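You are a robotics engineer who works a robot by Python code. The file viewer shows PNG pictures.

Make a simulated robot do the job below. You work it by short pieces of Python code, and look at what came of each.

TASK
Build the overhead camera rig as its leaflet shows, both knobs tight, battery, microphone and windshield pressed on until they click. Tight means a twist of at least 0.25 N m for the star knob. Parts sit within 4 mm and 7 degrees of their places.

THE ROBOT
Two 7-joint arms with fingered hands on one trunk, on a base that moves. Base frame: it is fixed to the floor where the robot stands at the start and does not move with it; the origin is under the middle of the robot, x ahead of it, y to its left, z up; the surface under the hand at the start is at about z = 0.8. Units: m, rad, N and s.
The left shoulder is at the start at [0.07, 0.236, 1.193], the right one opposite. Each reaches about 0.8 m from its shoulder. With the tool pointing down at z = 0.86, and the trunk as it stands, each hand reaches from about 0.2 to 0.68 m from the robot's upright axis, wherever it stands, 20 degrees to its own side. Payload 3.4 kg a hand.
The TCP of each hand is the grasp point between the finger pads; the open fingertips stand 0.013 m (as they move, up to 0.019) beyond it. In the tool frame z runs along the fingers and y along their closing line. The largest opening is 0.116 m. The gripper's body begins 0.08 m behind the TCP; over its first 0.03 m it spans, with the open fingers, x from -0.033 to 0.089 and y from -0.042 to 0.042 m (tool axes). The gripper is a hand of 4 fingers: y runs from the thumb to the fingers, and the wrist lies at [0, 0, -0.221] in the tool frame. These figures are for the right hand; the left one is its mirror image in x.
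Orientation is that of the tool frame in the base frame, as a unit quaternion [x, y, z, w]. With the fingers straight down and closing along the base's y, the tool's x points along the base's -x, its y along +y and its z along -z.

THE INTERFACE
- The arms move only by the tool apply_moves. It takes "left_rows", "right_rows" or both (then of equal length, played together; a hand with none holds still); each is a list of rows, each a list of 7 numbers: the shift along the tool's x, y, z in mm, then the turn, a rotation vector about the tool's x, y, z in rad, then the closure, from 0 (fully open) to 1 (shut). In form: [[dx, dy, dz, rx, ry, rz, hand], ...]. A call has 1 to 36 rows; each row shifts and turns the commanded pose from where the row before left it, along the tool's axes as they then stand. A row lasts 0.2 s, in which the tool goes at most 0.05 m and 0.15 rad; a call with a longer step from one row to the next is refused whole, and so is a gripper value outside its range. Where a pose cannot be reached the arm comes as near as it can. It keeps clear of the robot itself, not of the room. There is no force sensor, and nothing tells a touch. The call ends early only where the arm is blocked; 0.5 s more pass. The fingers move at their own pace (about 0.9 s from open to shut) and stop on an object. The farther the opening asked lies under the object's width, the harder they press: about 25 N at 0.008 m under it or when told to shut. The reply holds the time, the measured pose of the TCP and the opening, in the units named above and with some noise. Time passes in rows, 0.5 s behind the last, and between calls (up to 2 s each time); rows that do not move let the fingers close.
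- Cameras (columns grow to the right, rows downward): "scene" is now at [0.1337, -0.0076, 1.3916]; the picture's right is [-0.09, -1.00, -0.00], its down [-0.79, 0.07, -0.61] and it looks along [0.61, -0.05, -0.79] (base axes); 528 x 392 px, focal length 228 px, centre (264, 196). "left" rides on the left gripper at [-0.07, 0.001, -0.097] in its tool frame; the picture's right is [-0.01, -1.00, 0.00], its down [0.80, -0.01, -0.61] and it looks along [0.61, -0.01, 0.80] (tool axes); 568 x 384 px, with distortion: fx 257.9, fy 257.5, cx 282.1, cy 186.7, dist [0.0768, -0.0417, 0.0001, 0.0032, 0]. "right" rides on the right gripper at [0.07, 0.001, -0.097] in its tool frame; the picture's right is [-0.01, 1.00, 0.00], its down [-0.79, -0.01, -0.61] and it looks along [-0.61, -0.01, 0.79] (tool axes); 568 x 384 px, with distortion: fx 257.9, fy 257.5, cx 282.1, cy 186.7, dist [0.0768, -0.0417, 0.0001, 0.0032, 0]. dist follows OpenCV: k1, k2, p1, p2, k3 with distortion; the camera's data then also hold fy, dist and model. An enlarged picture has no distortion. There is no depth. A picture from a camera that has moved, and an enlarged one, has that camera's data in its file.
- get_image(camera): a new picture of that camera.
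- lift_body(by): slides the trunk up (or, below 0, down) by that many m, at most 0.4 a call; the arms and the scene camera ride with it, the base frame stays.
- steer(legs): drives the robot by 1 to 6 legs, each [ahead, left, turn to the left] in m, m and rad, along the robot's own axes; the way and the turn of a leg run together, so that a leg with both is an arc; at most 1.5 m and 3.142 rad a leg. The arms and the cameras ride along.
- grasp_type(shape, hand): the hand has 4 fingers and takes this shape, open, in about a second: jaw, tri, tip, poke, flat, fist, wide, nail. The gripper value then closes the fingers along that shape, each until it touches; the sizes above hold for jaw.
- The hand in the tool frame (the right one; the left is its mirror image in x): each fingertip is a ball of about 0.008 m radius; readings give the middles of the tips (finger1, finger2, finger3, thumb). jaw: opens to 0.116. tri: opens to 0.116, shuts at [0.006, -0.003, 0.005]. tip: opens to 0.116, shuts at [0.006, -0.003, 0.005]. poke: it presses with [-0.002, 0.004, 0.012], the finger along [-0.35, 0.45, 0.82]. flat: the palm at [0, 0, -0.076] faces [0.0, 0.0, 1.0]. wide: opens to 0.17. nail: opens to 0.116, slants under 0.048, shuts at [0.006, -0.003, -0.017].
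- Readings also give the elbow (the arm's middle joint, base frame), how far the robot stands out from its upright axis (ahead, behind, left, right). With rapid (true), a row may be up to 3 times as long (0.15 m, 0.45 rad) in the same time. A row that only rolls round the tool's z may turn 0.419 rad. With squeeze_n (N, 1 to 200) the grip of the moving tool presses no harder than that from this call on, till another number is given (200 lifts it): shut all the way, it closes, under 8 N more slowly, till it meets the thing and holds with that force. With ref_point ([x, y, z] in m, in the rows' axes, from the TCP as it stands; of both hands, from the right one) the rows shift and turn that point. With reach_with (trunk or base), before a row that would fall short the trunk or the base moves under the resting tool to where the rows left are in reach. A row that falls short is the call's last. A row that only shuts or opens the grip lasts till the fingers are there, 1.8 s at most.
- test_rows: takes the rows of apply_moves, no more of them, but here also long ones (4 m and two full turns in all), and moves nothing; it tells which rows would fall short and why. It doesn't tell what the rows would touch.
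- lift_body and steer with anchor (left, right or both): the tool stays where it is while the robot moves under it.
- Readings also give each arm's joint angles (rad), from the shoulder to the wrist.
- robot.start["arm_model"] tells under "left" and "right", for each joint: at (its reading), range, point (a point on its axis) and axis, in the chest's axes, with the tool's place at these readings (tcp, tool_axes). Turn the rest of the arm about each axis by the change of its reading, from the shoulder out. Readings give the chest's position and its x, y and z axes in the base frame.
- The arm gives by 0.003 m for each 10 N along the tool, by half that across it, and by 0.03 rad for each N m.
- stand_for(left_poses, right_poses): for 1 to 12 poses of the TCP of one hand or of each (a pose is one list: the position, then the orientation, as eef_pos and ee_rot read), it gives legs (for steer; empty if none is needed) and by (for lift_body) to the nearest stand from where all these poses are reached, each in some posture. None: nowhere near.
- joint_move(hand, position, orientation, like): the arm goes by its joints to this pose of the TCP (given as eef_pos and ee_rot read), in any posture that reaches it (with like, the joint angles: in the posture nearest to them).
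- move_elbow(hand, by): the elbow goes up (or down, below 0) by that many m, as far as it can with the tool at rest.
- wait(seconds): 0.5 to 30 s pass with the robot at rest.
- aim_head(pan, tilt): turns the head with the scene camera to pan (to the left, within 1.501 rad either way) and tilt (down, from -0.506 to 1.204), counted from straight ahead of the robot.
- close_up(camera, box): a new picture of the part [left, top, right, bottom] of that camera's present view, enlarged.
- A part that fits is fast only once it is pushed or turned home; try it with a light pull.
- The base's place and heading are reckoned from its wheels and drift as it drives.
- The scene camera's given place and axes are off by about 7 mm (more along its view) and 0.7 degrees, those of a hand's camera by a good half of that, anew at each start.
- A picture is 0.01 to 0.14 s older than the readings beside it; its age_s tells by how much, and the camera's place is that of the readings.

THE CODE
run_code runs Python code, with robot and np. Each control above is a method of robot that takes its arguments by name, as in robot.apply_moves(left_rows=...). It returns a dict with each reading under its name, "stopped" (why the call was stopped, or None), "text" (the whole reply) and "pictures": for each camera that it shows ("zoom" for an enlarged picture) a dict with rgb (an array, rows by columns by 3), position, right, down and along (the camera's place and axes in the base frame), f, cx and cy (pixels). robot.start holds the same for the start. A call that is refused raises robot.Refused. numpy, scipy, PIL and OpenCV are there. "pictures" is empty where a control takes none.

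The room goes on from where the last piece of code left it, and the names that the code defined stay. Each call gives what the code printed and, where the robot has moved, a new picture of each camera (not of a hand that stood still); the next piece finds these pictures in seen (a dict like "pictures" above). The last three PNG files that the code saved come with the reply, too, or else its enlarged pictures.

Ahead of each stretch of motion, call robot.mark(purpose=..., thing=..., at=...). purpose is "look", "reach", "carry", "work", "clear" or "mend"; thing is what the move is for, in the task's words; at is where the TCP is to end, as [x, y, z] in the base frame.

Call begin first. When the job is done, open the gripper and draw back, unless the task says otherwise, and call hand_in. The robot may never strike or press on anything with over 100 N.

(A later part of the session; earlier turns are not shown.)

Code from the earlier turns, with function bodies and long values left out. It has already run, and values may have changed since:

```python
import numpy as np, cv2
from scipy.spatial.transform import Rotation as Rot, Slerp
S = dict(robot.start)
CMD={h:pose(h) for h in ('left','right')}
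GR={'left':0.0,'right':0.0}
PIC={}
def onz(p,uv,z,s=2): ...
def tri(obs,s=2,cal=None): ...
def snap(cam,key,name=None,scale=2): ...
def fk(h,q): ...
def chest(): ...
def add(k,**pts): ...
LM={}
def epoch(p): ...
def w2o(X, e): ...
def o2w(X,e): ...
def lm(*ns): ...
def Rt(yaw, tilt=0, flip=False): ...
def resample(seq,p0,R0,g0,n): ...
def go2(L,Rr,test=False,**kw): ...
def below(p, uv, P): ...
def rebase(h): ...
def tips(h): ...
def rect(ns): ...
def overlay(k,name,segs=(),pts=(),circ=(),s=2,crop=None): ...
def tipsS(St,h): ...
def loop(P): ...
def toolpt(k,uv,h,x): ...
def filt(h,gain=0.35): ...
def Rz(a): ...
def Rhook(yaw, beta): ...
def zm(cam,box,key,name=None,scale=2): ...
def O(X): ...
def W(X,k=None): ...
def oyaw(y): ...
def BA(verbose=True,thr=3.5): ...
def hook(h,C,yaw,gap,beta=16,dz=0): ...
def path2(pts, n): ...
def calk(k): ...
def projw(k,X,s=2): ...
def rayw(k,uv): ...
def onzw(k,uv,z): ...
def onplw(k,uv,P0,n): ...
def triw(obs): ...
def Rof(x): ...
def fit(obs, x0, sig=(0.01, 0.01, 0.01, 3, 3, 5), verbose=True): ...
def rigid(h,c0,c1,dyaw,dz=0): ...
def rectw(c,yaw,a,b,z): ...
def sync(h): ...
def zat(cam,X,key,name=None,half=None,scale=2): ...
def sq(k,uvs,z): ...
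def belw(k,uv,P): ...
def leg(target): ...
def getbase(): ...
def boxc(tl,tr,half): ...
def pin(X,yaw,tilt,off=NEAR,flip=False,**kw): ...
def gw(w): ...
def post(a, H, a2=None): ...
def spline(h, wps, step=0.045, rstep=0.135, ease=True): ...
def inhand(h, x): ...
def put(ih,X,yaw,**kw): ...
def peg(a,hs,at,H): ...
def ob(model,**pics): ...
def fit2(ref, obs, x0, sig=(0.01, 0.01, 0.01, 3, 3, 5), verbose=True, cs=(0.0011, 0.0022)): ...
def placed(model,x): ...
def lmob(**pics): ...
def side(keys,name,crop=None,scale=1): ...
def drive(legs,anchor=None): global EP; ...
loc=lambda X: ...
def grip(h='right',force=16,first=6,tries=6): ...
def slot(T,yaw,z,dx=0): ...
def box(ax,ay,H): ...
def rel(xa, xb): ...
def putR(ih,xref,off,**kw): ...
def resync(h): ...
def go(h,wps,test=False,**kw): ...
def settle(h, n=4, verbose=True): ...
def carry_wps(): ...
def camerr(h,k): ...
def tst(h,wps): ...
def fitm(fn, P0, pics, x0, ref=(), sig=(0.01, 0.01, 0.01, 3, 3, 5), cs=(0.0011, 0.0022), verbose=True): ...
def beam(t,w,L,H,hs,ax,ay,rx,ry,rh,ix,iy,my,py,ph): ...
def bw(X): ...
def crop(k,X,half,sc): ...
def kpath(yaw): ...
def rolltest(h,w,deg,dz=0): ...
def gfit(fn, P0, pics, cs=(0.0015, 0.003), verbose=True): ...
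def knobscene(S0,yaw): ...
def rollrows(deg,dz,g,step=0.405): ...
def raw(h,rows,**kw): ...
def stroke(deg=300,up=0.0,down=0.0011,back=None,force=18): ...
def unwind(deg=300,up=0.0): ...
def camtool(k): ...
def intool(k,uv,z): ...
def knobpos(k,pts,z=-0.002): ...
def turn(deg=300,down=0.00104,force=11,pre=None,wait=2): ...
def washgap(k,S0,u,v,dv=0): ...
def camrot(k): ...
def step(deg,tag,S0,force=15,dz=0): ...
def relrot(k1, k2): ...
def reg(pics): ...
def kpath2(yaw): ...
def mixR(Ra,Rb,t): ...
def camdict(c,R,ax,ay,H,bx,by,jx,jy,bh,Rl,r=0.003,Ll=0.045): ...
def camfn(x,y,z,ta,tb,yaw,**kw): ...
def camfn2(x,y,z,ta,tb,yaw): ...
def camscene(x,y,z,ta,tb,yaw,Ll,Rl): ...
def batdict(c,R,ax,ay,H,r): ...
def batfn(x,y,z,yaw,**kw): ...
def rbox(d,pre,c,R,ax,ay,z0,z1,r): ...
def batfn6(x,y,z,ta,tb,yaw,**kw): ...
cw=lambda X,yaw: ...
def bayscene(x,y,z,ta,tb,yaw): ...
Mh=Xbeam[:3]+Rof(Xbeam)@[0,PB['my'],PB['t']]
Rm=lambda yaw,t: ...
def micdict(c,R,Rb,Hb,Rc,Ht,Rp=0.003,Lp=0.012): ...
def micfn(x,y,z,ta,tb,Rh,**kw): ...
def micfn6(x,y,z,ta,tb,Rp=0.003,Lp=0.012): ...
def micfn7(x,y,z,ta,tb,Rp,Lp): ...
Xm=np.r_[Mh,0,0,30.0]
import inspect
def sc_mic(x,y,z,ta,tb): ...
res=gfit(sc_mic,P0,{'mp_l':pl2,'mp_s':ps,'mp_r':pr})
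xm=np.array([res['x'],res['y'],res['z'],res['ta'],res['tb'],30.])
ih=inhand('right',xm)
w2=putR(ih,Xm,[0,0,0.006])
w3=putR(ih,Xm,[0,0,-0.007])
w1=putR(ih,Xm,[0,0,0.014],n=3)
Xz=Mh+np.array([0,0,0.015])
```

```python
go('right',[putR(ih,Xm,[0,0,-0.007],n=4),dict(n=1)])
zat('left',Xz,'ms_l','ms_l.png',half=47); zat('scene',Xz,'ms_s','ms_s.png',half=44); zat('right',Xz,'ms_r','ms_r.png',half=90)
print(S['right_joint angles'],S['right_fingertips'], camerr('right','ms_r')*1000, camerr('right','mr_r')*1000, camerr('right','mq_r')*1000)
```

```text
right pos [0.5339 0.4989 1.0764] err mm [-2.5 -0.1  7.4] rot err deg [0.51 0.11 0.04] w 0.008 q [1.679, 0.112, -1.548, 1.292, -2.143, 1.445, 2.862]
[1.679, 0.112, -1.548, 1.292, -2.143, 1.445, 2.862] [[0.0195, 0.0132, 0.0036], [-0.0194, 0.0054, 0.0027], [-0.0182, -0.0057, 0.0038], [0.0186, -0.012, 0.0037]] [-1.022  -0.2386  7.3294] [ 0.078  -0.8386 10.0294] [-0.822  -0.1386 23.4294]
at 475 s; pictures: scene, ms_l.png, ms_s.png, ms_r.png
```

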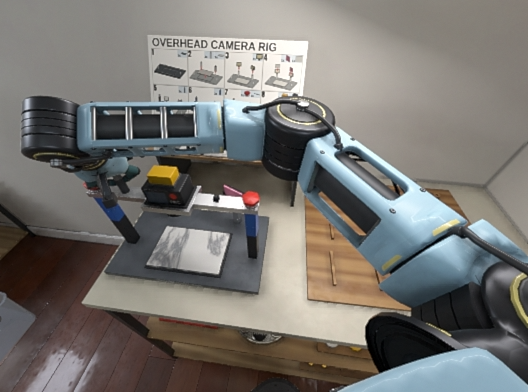

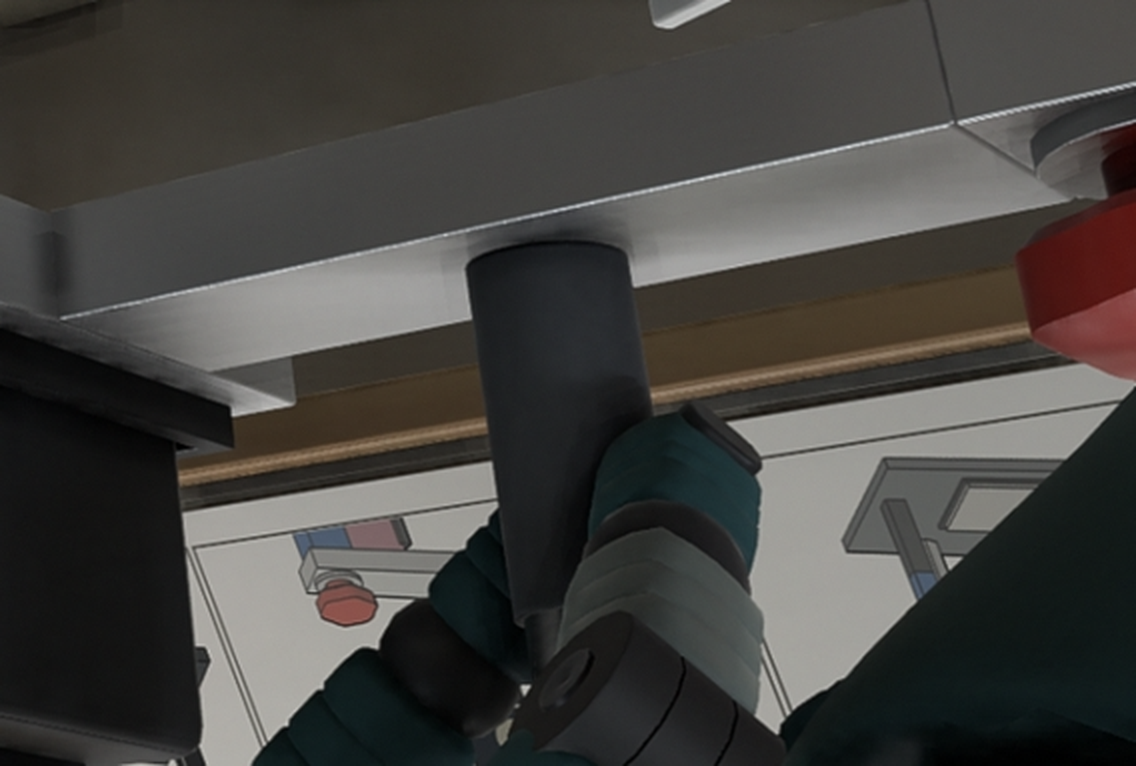

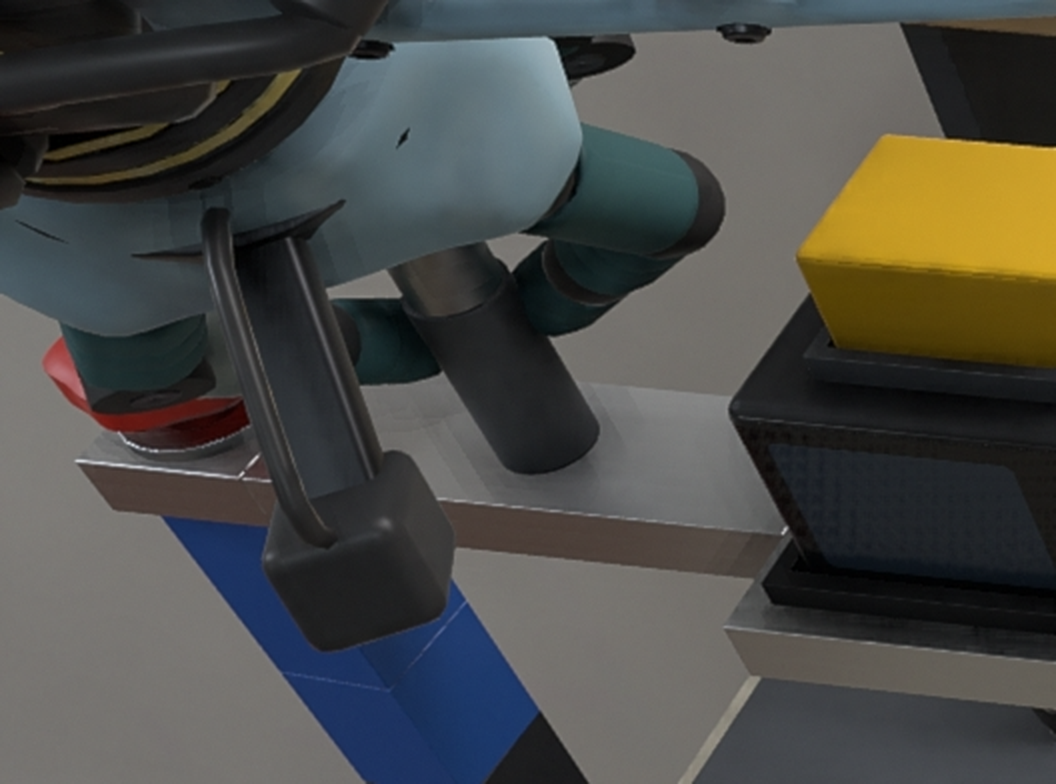

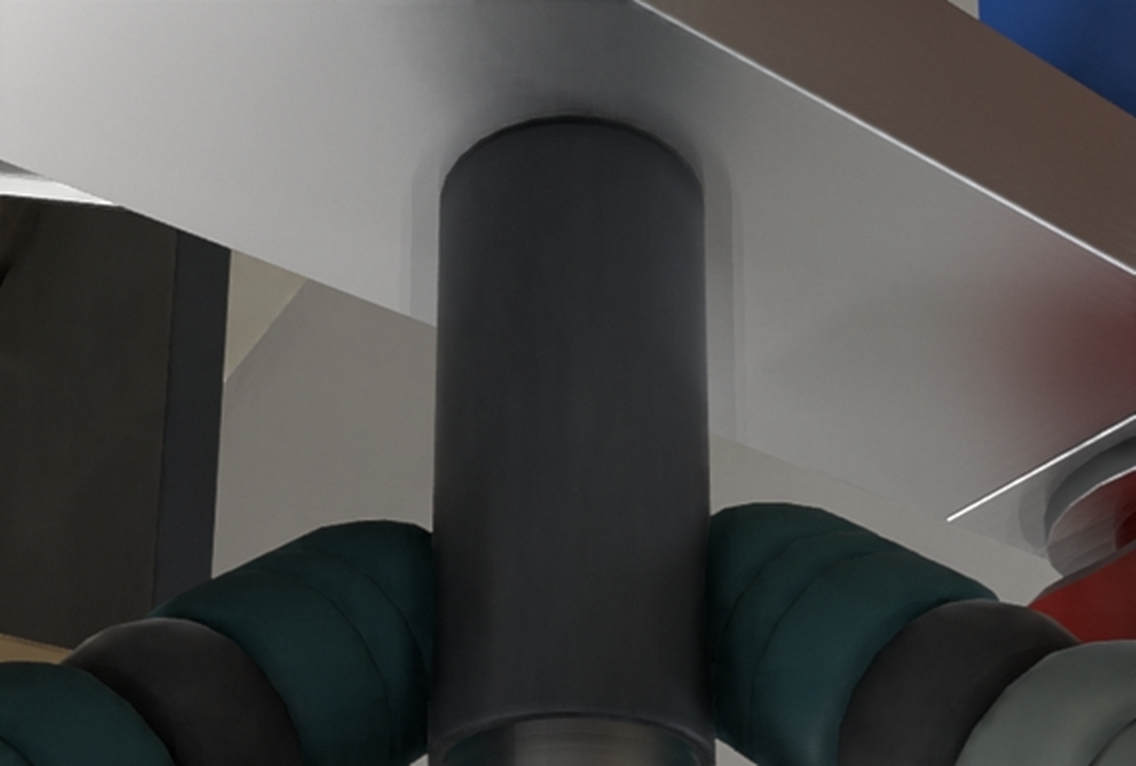

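```python
go('right',[putR(ih,Xm,[0,0,0.003],n=3),dict(n=1)])
zat('left',Xz,'mt_l','mt_l.png',half=47); zat('scene',Xz,'mt_s','mt_s.png',half=44); zat('right',Xz,'mt_r','mt_r.png',half=90)
print(S['right_joint angles'],S['right_fingertips'], camerr('right','mt_r')*1000)
```

```text
right pos [0.5354 0.4982 1.0782] err mm [-1.  -0.8 -0.8] rot err deg [0.14 0.12 0.04] w 0.0077 q [1.686, 0.112, -1.545, 1.292, -2.14, 1.454, 2.859]
[1.686, 0.112, -1.545, 1.292, -2.14, 1.454, 2.859] [[0.0195, 0.0132, 0.0036], [-0.0194, 0.0054, 0.0027], [-0.0182, -0.0057, 0.0038], [0.0186, -0.012, 0.0037]] [-0.922   1.5614 -1.4706]
at 476 s; pictures: scene, mt_l.png, mt_s.png, mt_r.png
```

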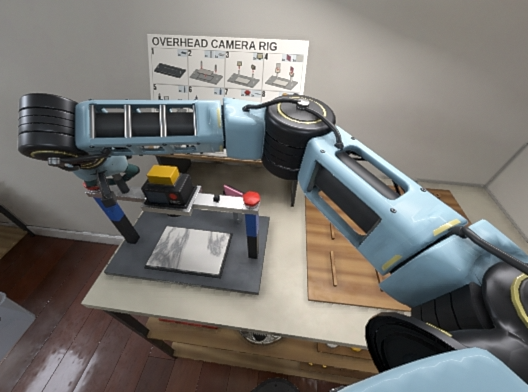

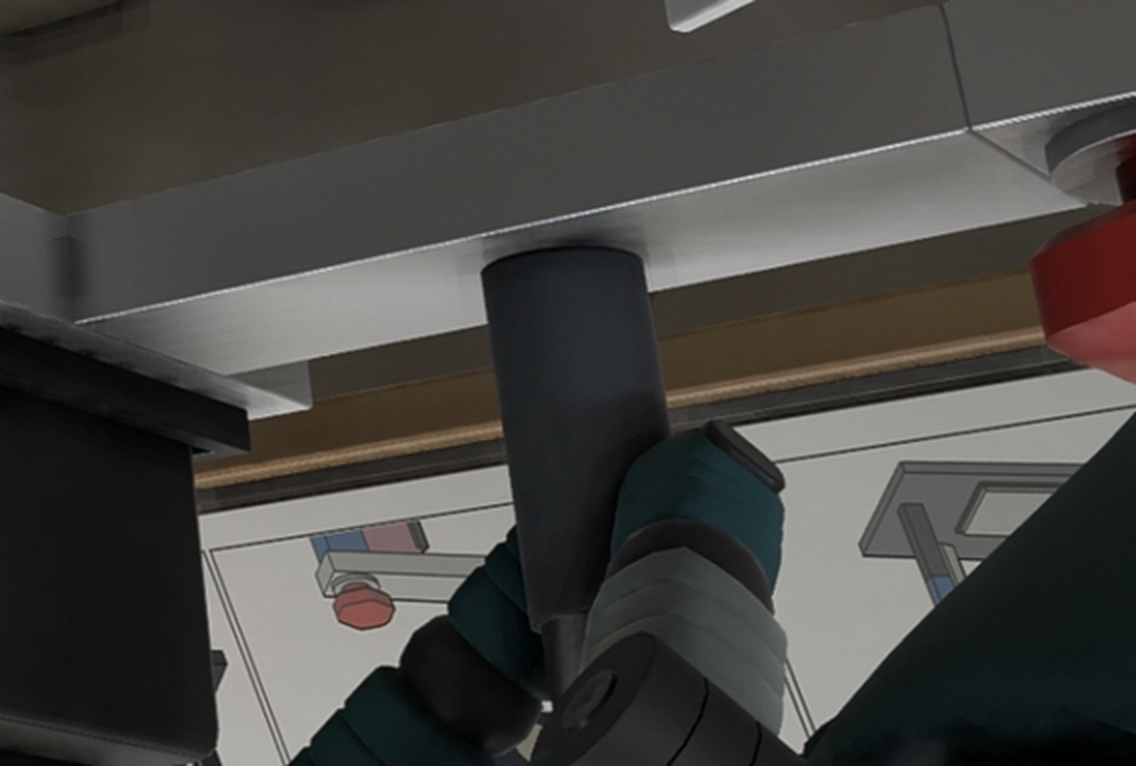

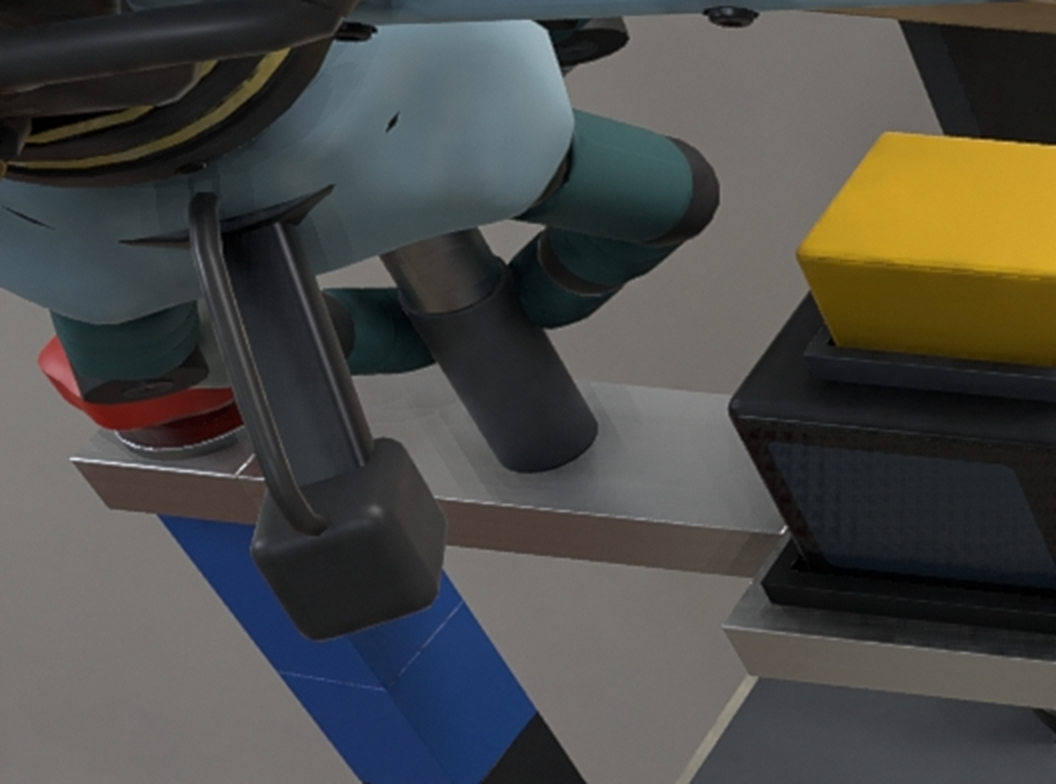

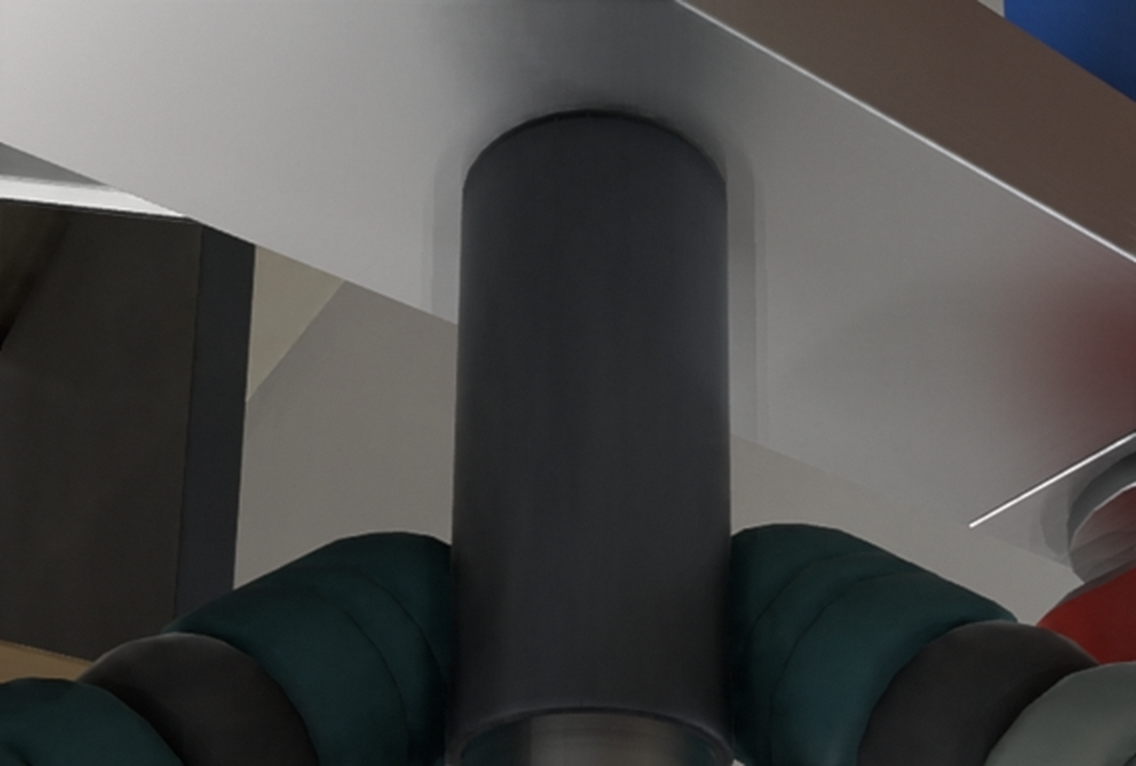

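```python
print({k:np.round(v,4).tolist() for k,v in LM.items() if any(s in k for s in ['mon','wind','ws','mic'])})
print(list(PIC.keys())[-40:])
Xw0=np.array([0.748,-0.112,0.83])
for k in list(PIC.keys()):
    p=PIC[k]
    try:
        uv=np.array(projw(k,Xw0)).ravel()
        H,Wd=p['rgb'].shape[:2]
        d=np.dot(O(Xw0)-np.array(p['position']),p['along'])
        if 0<uv[0]<2*Wd and 0<uv[1]<2*H and d>0: print(k,p.get('cam'),p.get('ep'),np.round(uv),round(p['f']/d/1000,2))
    except Exception as e: pass
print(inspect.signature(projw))
```

```text
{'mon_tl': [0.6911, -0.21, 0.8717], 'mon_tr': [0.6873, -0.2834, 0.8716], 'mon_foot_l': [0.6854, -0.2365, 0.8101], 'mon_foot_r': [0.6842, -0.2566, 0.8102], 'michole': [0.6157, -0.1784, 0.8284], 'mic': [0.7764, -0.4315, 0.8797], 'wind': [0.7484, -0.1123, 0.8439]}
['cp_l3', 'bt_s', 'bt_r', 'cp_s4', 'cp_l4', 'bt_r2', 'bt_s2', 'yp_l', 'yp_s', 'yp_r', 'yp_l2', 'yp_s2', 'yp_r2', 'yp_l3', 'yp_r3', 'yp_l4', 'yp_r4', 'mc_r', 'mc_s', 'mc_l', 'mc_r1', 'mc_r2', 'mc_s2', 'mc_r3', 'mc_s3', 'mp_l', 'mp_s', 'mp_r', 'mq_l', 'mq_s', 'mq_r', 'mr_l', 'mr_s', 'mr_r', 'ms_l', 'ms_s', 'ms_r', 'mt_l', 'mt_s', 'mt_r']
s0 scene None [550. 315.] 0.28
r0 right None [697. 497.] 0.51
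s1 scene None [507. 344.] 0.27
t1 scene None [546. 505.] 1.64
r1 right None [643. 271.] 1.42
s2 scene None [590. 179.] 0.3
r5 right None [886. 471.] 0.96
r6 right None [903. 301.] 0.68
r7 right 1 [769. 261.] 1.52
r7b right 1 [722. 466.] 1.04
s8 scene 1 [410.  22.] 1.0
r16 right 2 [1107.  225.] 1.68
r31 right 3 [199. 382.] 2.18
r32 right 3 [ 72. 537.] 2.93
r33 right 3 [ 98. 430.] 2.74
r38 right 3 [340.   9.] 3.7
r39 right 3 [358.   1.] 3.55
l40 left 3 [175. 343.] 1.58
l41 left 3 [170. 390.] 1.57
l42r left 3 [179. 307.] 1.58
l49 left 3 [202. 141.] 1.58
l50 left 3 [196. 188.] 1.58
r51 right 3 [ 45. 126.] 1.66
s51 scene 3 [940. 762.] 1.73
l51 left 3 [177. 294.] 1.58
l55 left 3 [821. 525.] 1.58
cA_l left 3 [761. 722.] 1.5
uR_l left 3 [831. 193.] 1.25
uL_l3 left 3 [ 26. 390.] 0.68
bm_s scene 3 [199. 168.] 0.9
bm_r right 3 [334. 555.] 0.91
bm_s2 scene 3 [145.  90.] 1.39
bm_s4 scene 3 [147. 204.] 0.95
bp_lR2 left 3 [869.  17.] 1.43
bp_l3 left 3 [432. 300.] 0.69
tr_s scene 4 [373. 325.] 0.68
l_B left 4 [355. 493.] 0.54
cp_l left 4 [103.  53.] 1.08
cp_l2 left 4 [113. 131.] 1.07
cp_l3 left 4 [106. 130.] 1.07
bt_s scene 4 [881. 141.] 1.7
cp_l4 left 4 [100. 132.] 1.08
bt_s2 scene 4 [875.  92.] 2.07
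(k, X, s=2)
at 476 s; pictures: none, as the robot has not moved
```

```python
from PIL import Image
def sv(k,name,s=2):
    a=PIC[k]['rgb']; Image.fromarray(np.asarray(a,np.uint8)).resize((a.shape[1]*s,a.shape[0]*s),Image.BICUBIC).save(name)
sv('bt_s2','a.png'); sv('r7','b.png'); sv('r1','c.png')
```

```text
at 476 s; pictures: a.png, b.png, c.png
```

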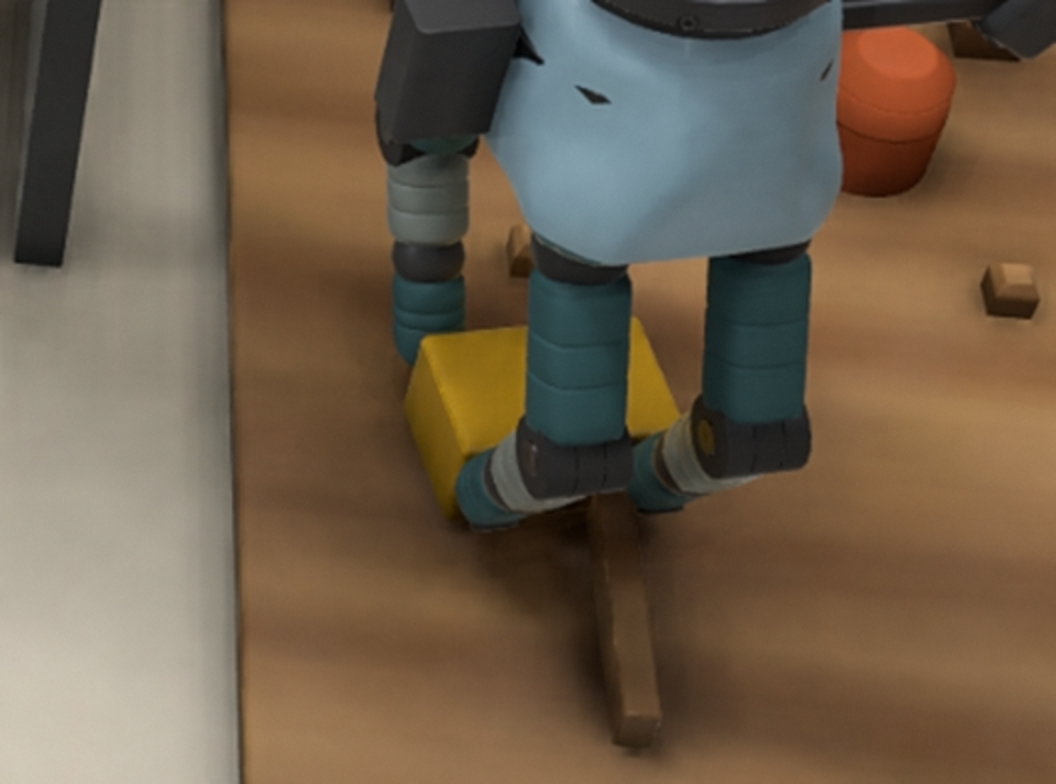

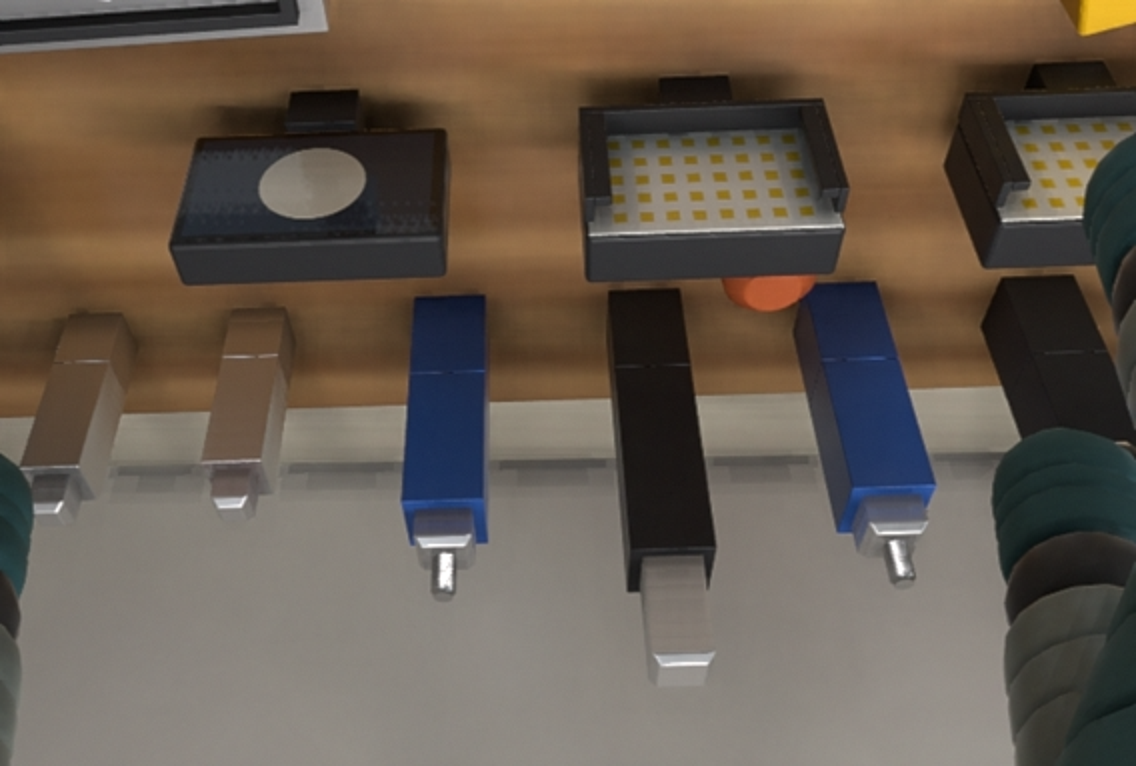

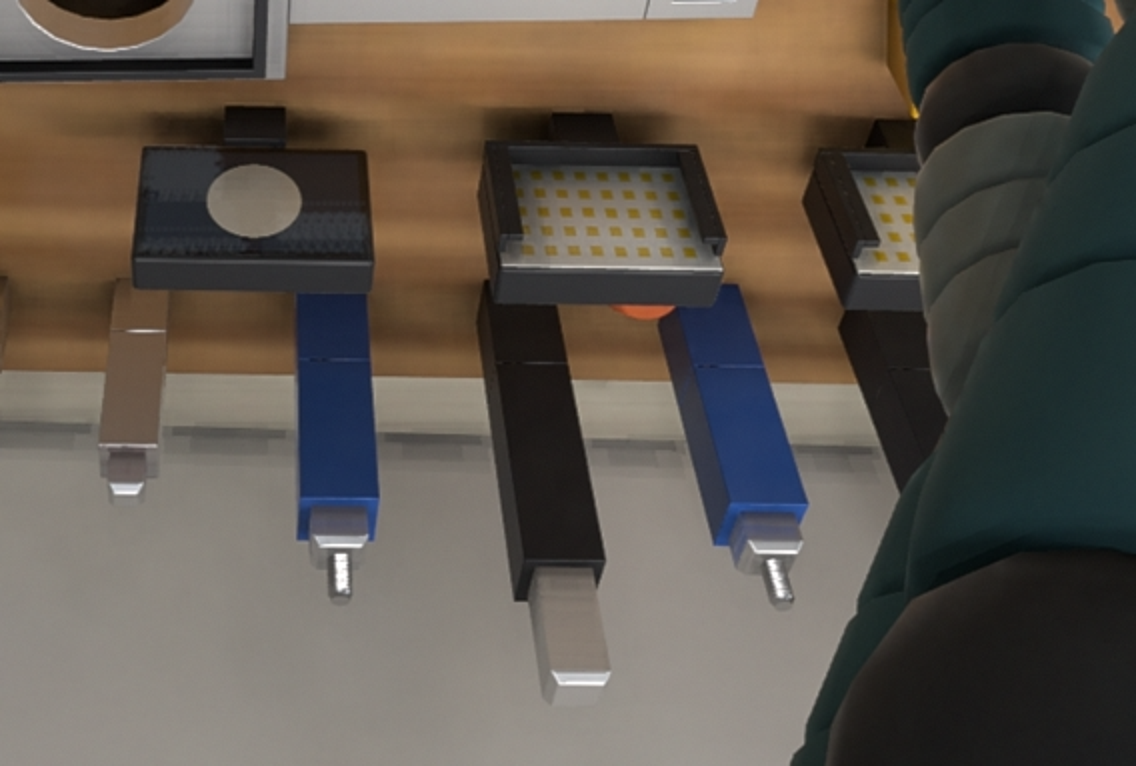

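```python
OFFN=np.array([0.019,0.0003,0.004])
Xw=np.array([0.7484,-0.1123,0.829])
p0,R0=CMD['right']
g=gw(0.056)
hov=pin(Xw+[-0.012,0,0.05],0,30,OFFN,g=g)
wps=[dict(p=p0+[0,0,0.035],R=R0,g=g),dict(p=O([0.535,0.48,1.165]),R=Rt(oyaw(28),38),g=g),dict(p=O([0.55,0.33,1.19]),R=Rt(oyaw(22),36),g=g),
     dict(p=O([0.59,0.10,1.15]),R=Rt(oyaw(10),32),g=g),dict(p=O([0.69,-0.08,1.01]),R=Rt(oyaw(2),30),g=g),hov]
path=spline('right',wps)
print(len(path), [np.round(W(w['p']),3).tolist() for w in path])
ok=go('right',[dict(g=g,gnow=True),dict(n=2)]+path,test=True)
```

```text
22 [[0.535, 0.5, 1.098], [0.535, 0.497, 1.135], [0.535, 0.476, 1.167], [0.537, 0.443, 1.178], [0.542, 0.398, 1.186], [0.547, 0.351, 1.19], [0.553, 0.308, 1.19], [0.558, 0.266, 1.186], [0.565, 0.223, 1.18], [0.572, 0.181, 1.172], [0.58, 0.141, 1.162], [0.589, 0.104, 1.151], [0.6, 0.068, 1.138], [0.615, 0.032, 1.119], [0.633, -0.003, 1.096], [0.651, -0.034, 1.069], [0.671, -0.06, 1.041], [0.689, -0.079, 1.011], [0.707, -0.093, 0.98], [0.726, -0.104, 0.943], [0.742, -0.111, 0.91], [0.751, -0.113, 0.892]]
25 every row is in reach
at 476 s; pictures: scene
```

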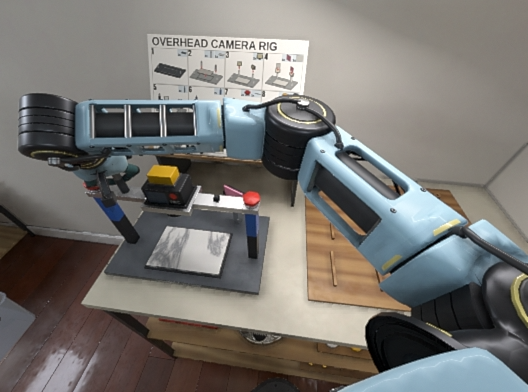

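```python
g0=gw(0.036)
wps[0]['g']=g0; wps[1]['g']=g0
robot.mark(purpose="clear",thing="microphone",at=[float(v) for v in wps[1]['p']])
go('right',[dict(g=g0,gnow=True),dict(n=1)])
path=spline('right',wps)
robot.mark(purpose="reach",thing="windshield",at=[float(v) for v in pin(Xw,0,30,OFFN)['p']])
go('right',path)
zat('right',Xw,'ws_r','ws_r.png',half=90); zat('scene',Xw,'ws_s','ws_s.png',half=44); zat('left',Mh+[0,0,0.03],'ws_l','ws_l.png',half=47)
print(camerr('right','ws_r')*1000)
```

```text
right pos [0.5351 0.4974 1.0806] err mm [-1.3 -1.6  1.6] rot err deg [0.16 0.02 0.03] w 0.0356 q [1.689, 0.11, -1.543, 1.288, -2.136, 1.457, 2.854]
right pos [ 0.7483 -0.1138  0.8926] err mm [0.3 1.3 0.6] rot err deg [0.31 0.2  0.09] w 0.0555 q [1.365, 1.662, -1.707, 1.648, -1.967, 0.822, 2.381]
[ 0.798   1.4034 -0.2686]
at 483 s; pictures: scene, right, ws_r.png, ws_s.png, ws_l.png
```

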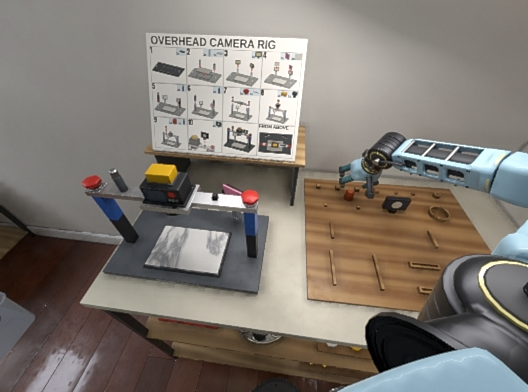

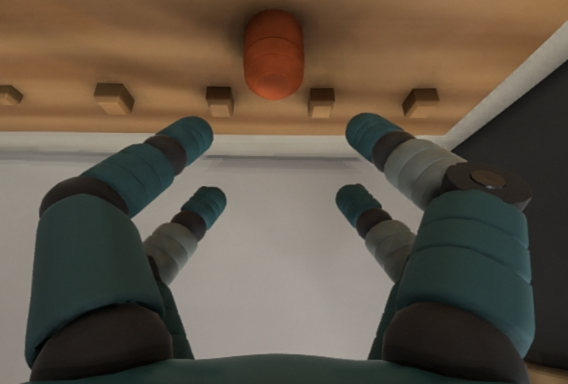

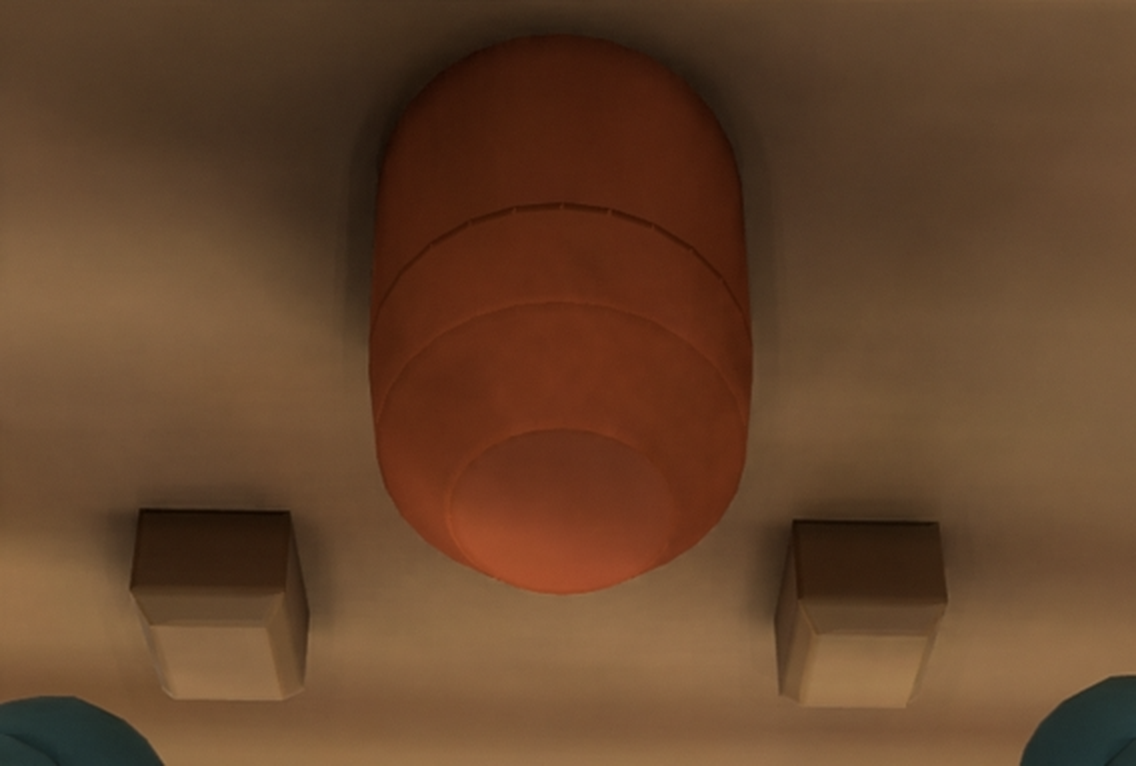

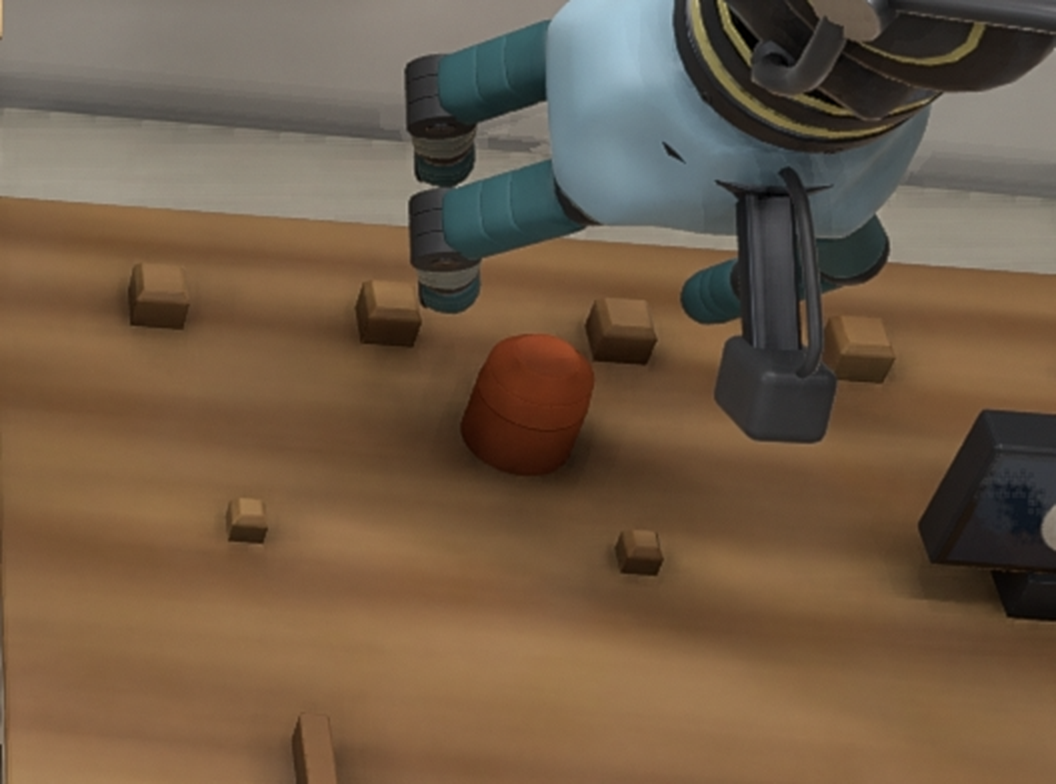

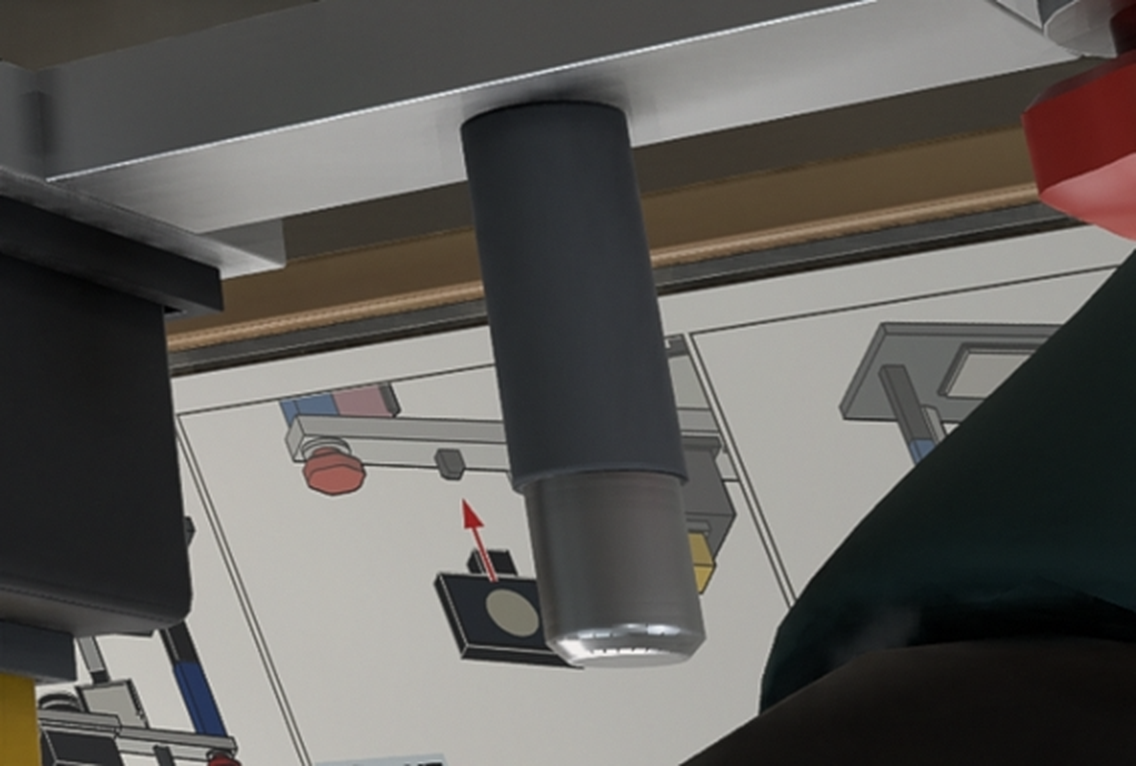

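```python
def wsdict(c,R,Rw,h1,h2,h3,Rt_):
    z=R[:,2]
    return dict(wbody=('cyl',c,c+z*h2,Rw),wbot=('circ',c,R,Rw),wseam=('circ',c+z*h1,R,Rw),wsh=('circ',c+z*h2,R,Rw),wtop=('circ',c+z*h3,R,Rt_),wtc=c+z*h3)
def wsfn(x,y,z,Rw,h1,h2,h3,Rt_): return wsdict(np.array([x,y,z]),np.eye(3),Rw,h1,h2,h3,Rt_)
pr={'wbot':[(560,35),(470,55),(650,55),(400,120),(725,130)],'wseam':[(563,205),(470,225),(655,227),(400,275),(722,277)],
    'wsh':[(563,302),(470,320),(660,325),(400,380),(725,385)],'wtop':[(563,428),(452,510),(675,510),(563,594)],'wbody':[(378,180),(371,330),(742,180),(751,330)]}
ps={'wbot':[(525,473),(480,456),(565,458)],'wseam':[(530,429)],'wbody':[(468,405),(585,420)],'wtop':[(540,335)]}
rw=gfit(wsfn,dict(x=(0.748,0.02),y=(-0.112,0.02),z=(0.810,0.0007),Rw=(0.014,0.005),h1=(0.018,0.01),h2=(0.026,0.01),h3=(0.034,0.01),Rt_=(0.008,0.005)),{'ws_r':pr,'ws_s':ps})
rw1=gfit(wsfn,dict(x=(0.748,0.02),y=(-0.112,0.02),z=(0.810,0.0007),Rw=(0.014,0.005),h1=(0.018,0.01),h2=(0.026,0.01),h3=(0.034,0.01),Rt_=(0.008,0.005)),{'ws_r':pr},cs=(1e-5,1e-5))
Xmon0=np.array([0.697,-0.247,0.845])
zat('scene',Xmon0,'mo_s','mo_s.png',half=44)
zm('scene',[146,112,234,162],'lf9','lf9.png'); zm('scene',[218,118,306,168],'lf11','lf11.png')
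```

```text
{'x': (747.1, 1.7), 'y': (-113.1, 1.4), 'z': (810.3, 0.7), 'Rw': (15.6, 0.1), 'h1': (19.0, 0.2), 'h2': (29.3, 0.3), 'h3': (33.6, 0.3), 'Rt_': (8.8, 0.1)}
  rms 2.3 big [(('ws_r', 'wsh'), [4.0]), (('ws_r', 'wsh'), [-7.0]), (('ws_r', 'wsh'), [-7.0])]
{'x': (748.4, 0.6), 'y': (-113.0, 0.1), 'z': (810.1, 0.7), 'Rw': (15.8, 0.1), 'h1': (19.4, 0.2), 'h2': (29.7, 0.2), 'h3': (34.1, 0.3), 'Rt_': (8.9, 0.1)}
  rms 2.5 big [(('ws_r', 'wsh'), [4.0]), (('ws_r', 'wsh'), [-7.0]), (('ws_r', 'wsh'), [-7.0])]
at 483 s; pictures: mo_s.png, lf9.png, lf11.png
```

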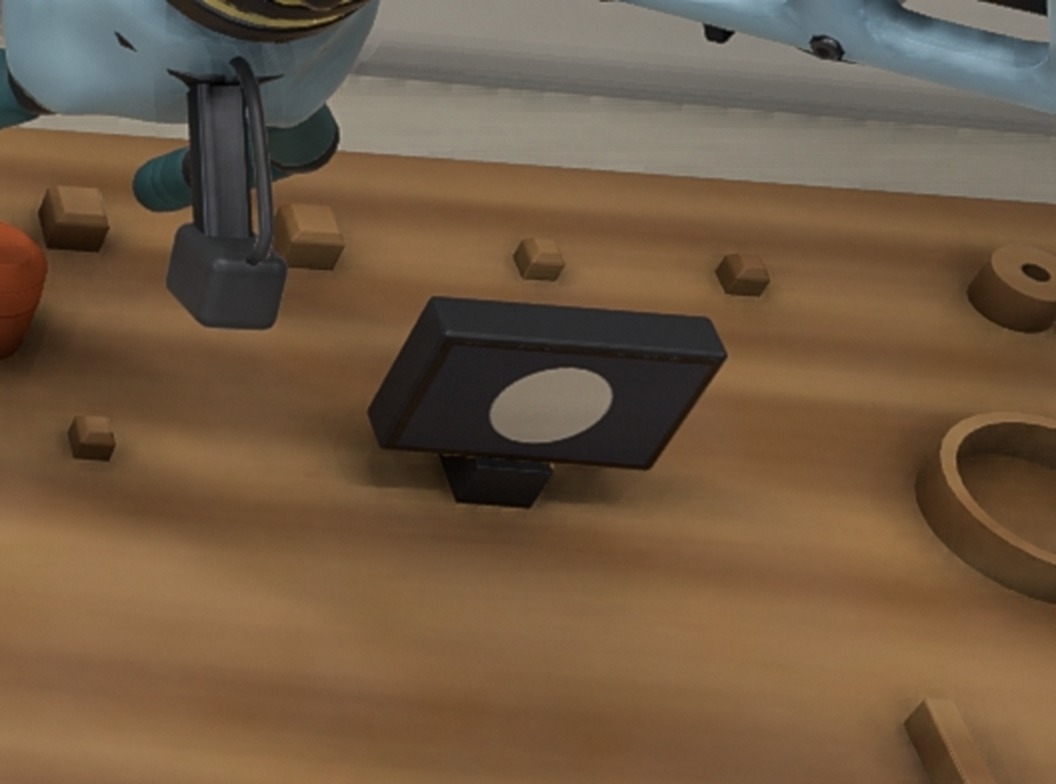

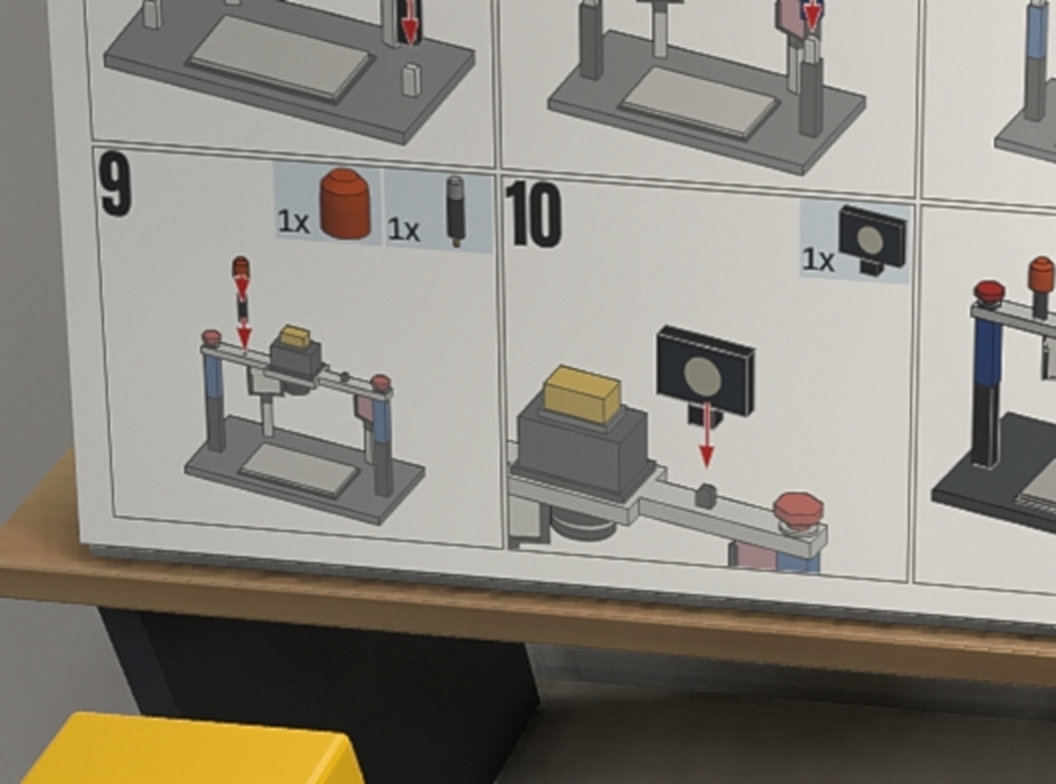

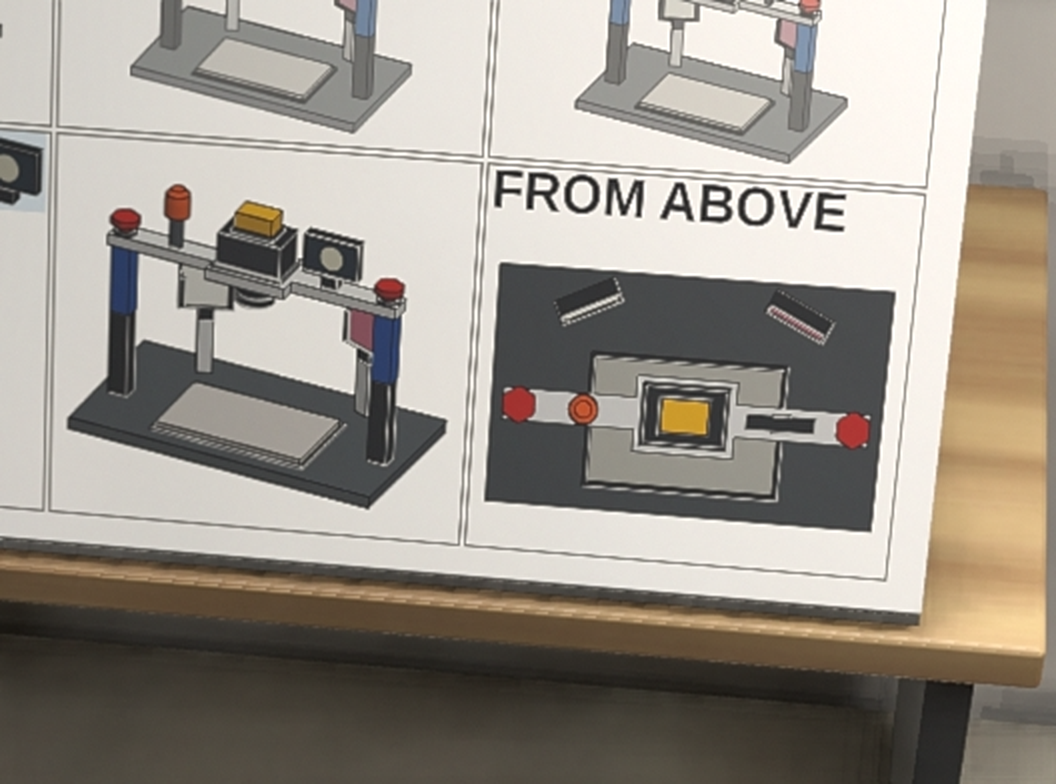

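```python
DW={k:rw1[k] for k in ['Rw','h1','h2','h3','Rt_']}
ce=camerr('right','ws_r')
Xw=np.array([rw1['x'],rw1['y'],0.810])-np.r_[ce[:2],0]
gp=pin(Xw+[0,0,0.0155],0,30,OFFN)
robot.mark(purpose="reach",thing="windshield",at=[float(v) for v in gp['p']])
go('right',spline('right',[pin(Xw+[-0.002,0,0.035],0,30,OFFN,g=gw(0.052)),dict(gp,g=gw(0.048))],step=0.02))
zat('right',Xw+[0,0,0.016],'ws_r1','ws_r1.png',half=130); zat('scene',Xw+[0,0,0.016],'ws_s1','ws_s1.png',half=44)
print(camerr('right','ws_r1')*1000)
```

```text
right pos [ 0.7618 -0.1158  0.8378] err mm [ 2.6  1.5 -0.7] rot err deg [0.31 0.2  0.09] w 0.0478 q [1.265, 1.539, -1.782, 1.492, -1.983, 0.648, 2.433]
[ 0.2256  0.9062 -0.2686]
at 484 s; pictures: scene, right, ws_r1.png, ws_s1.png
```

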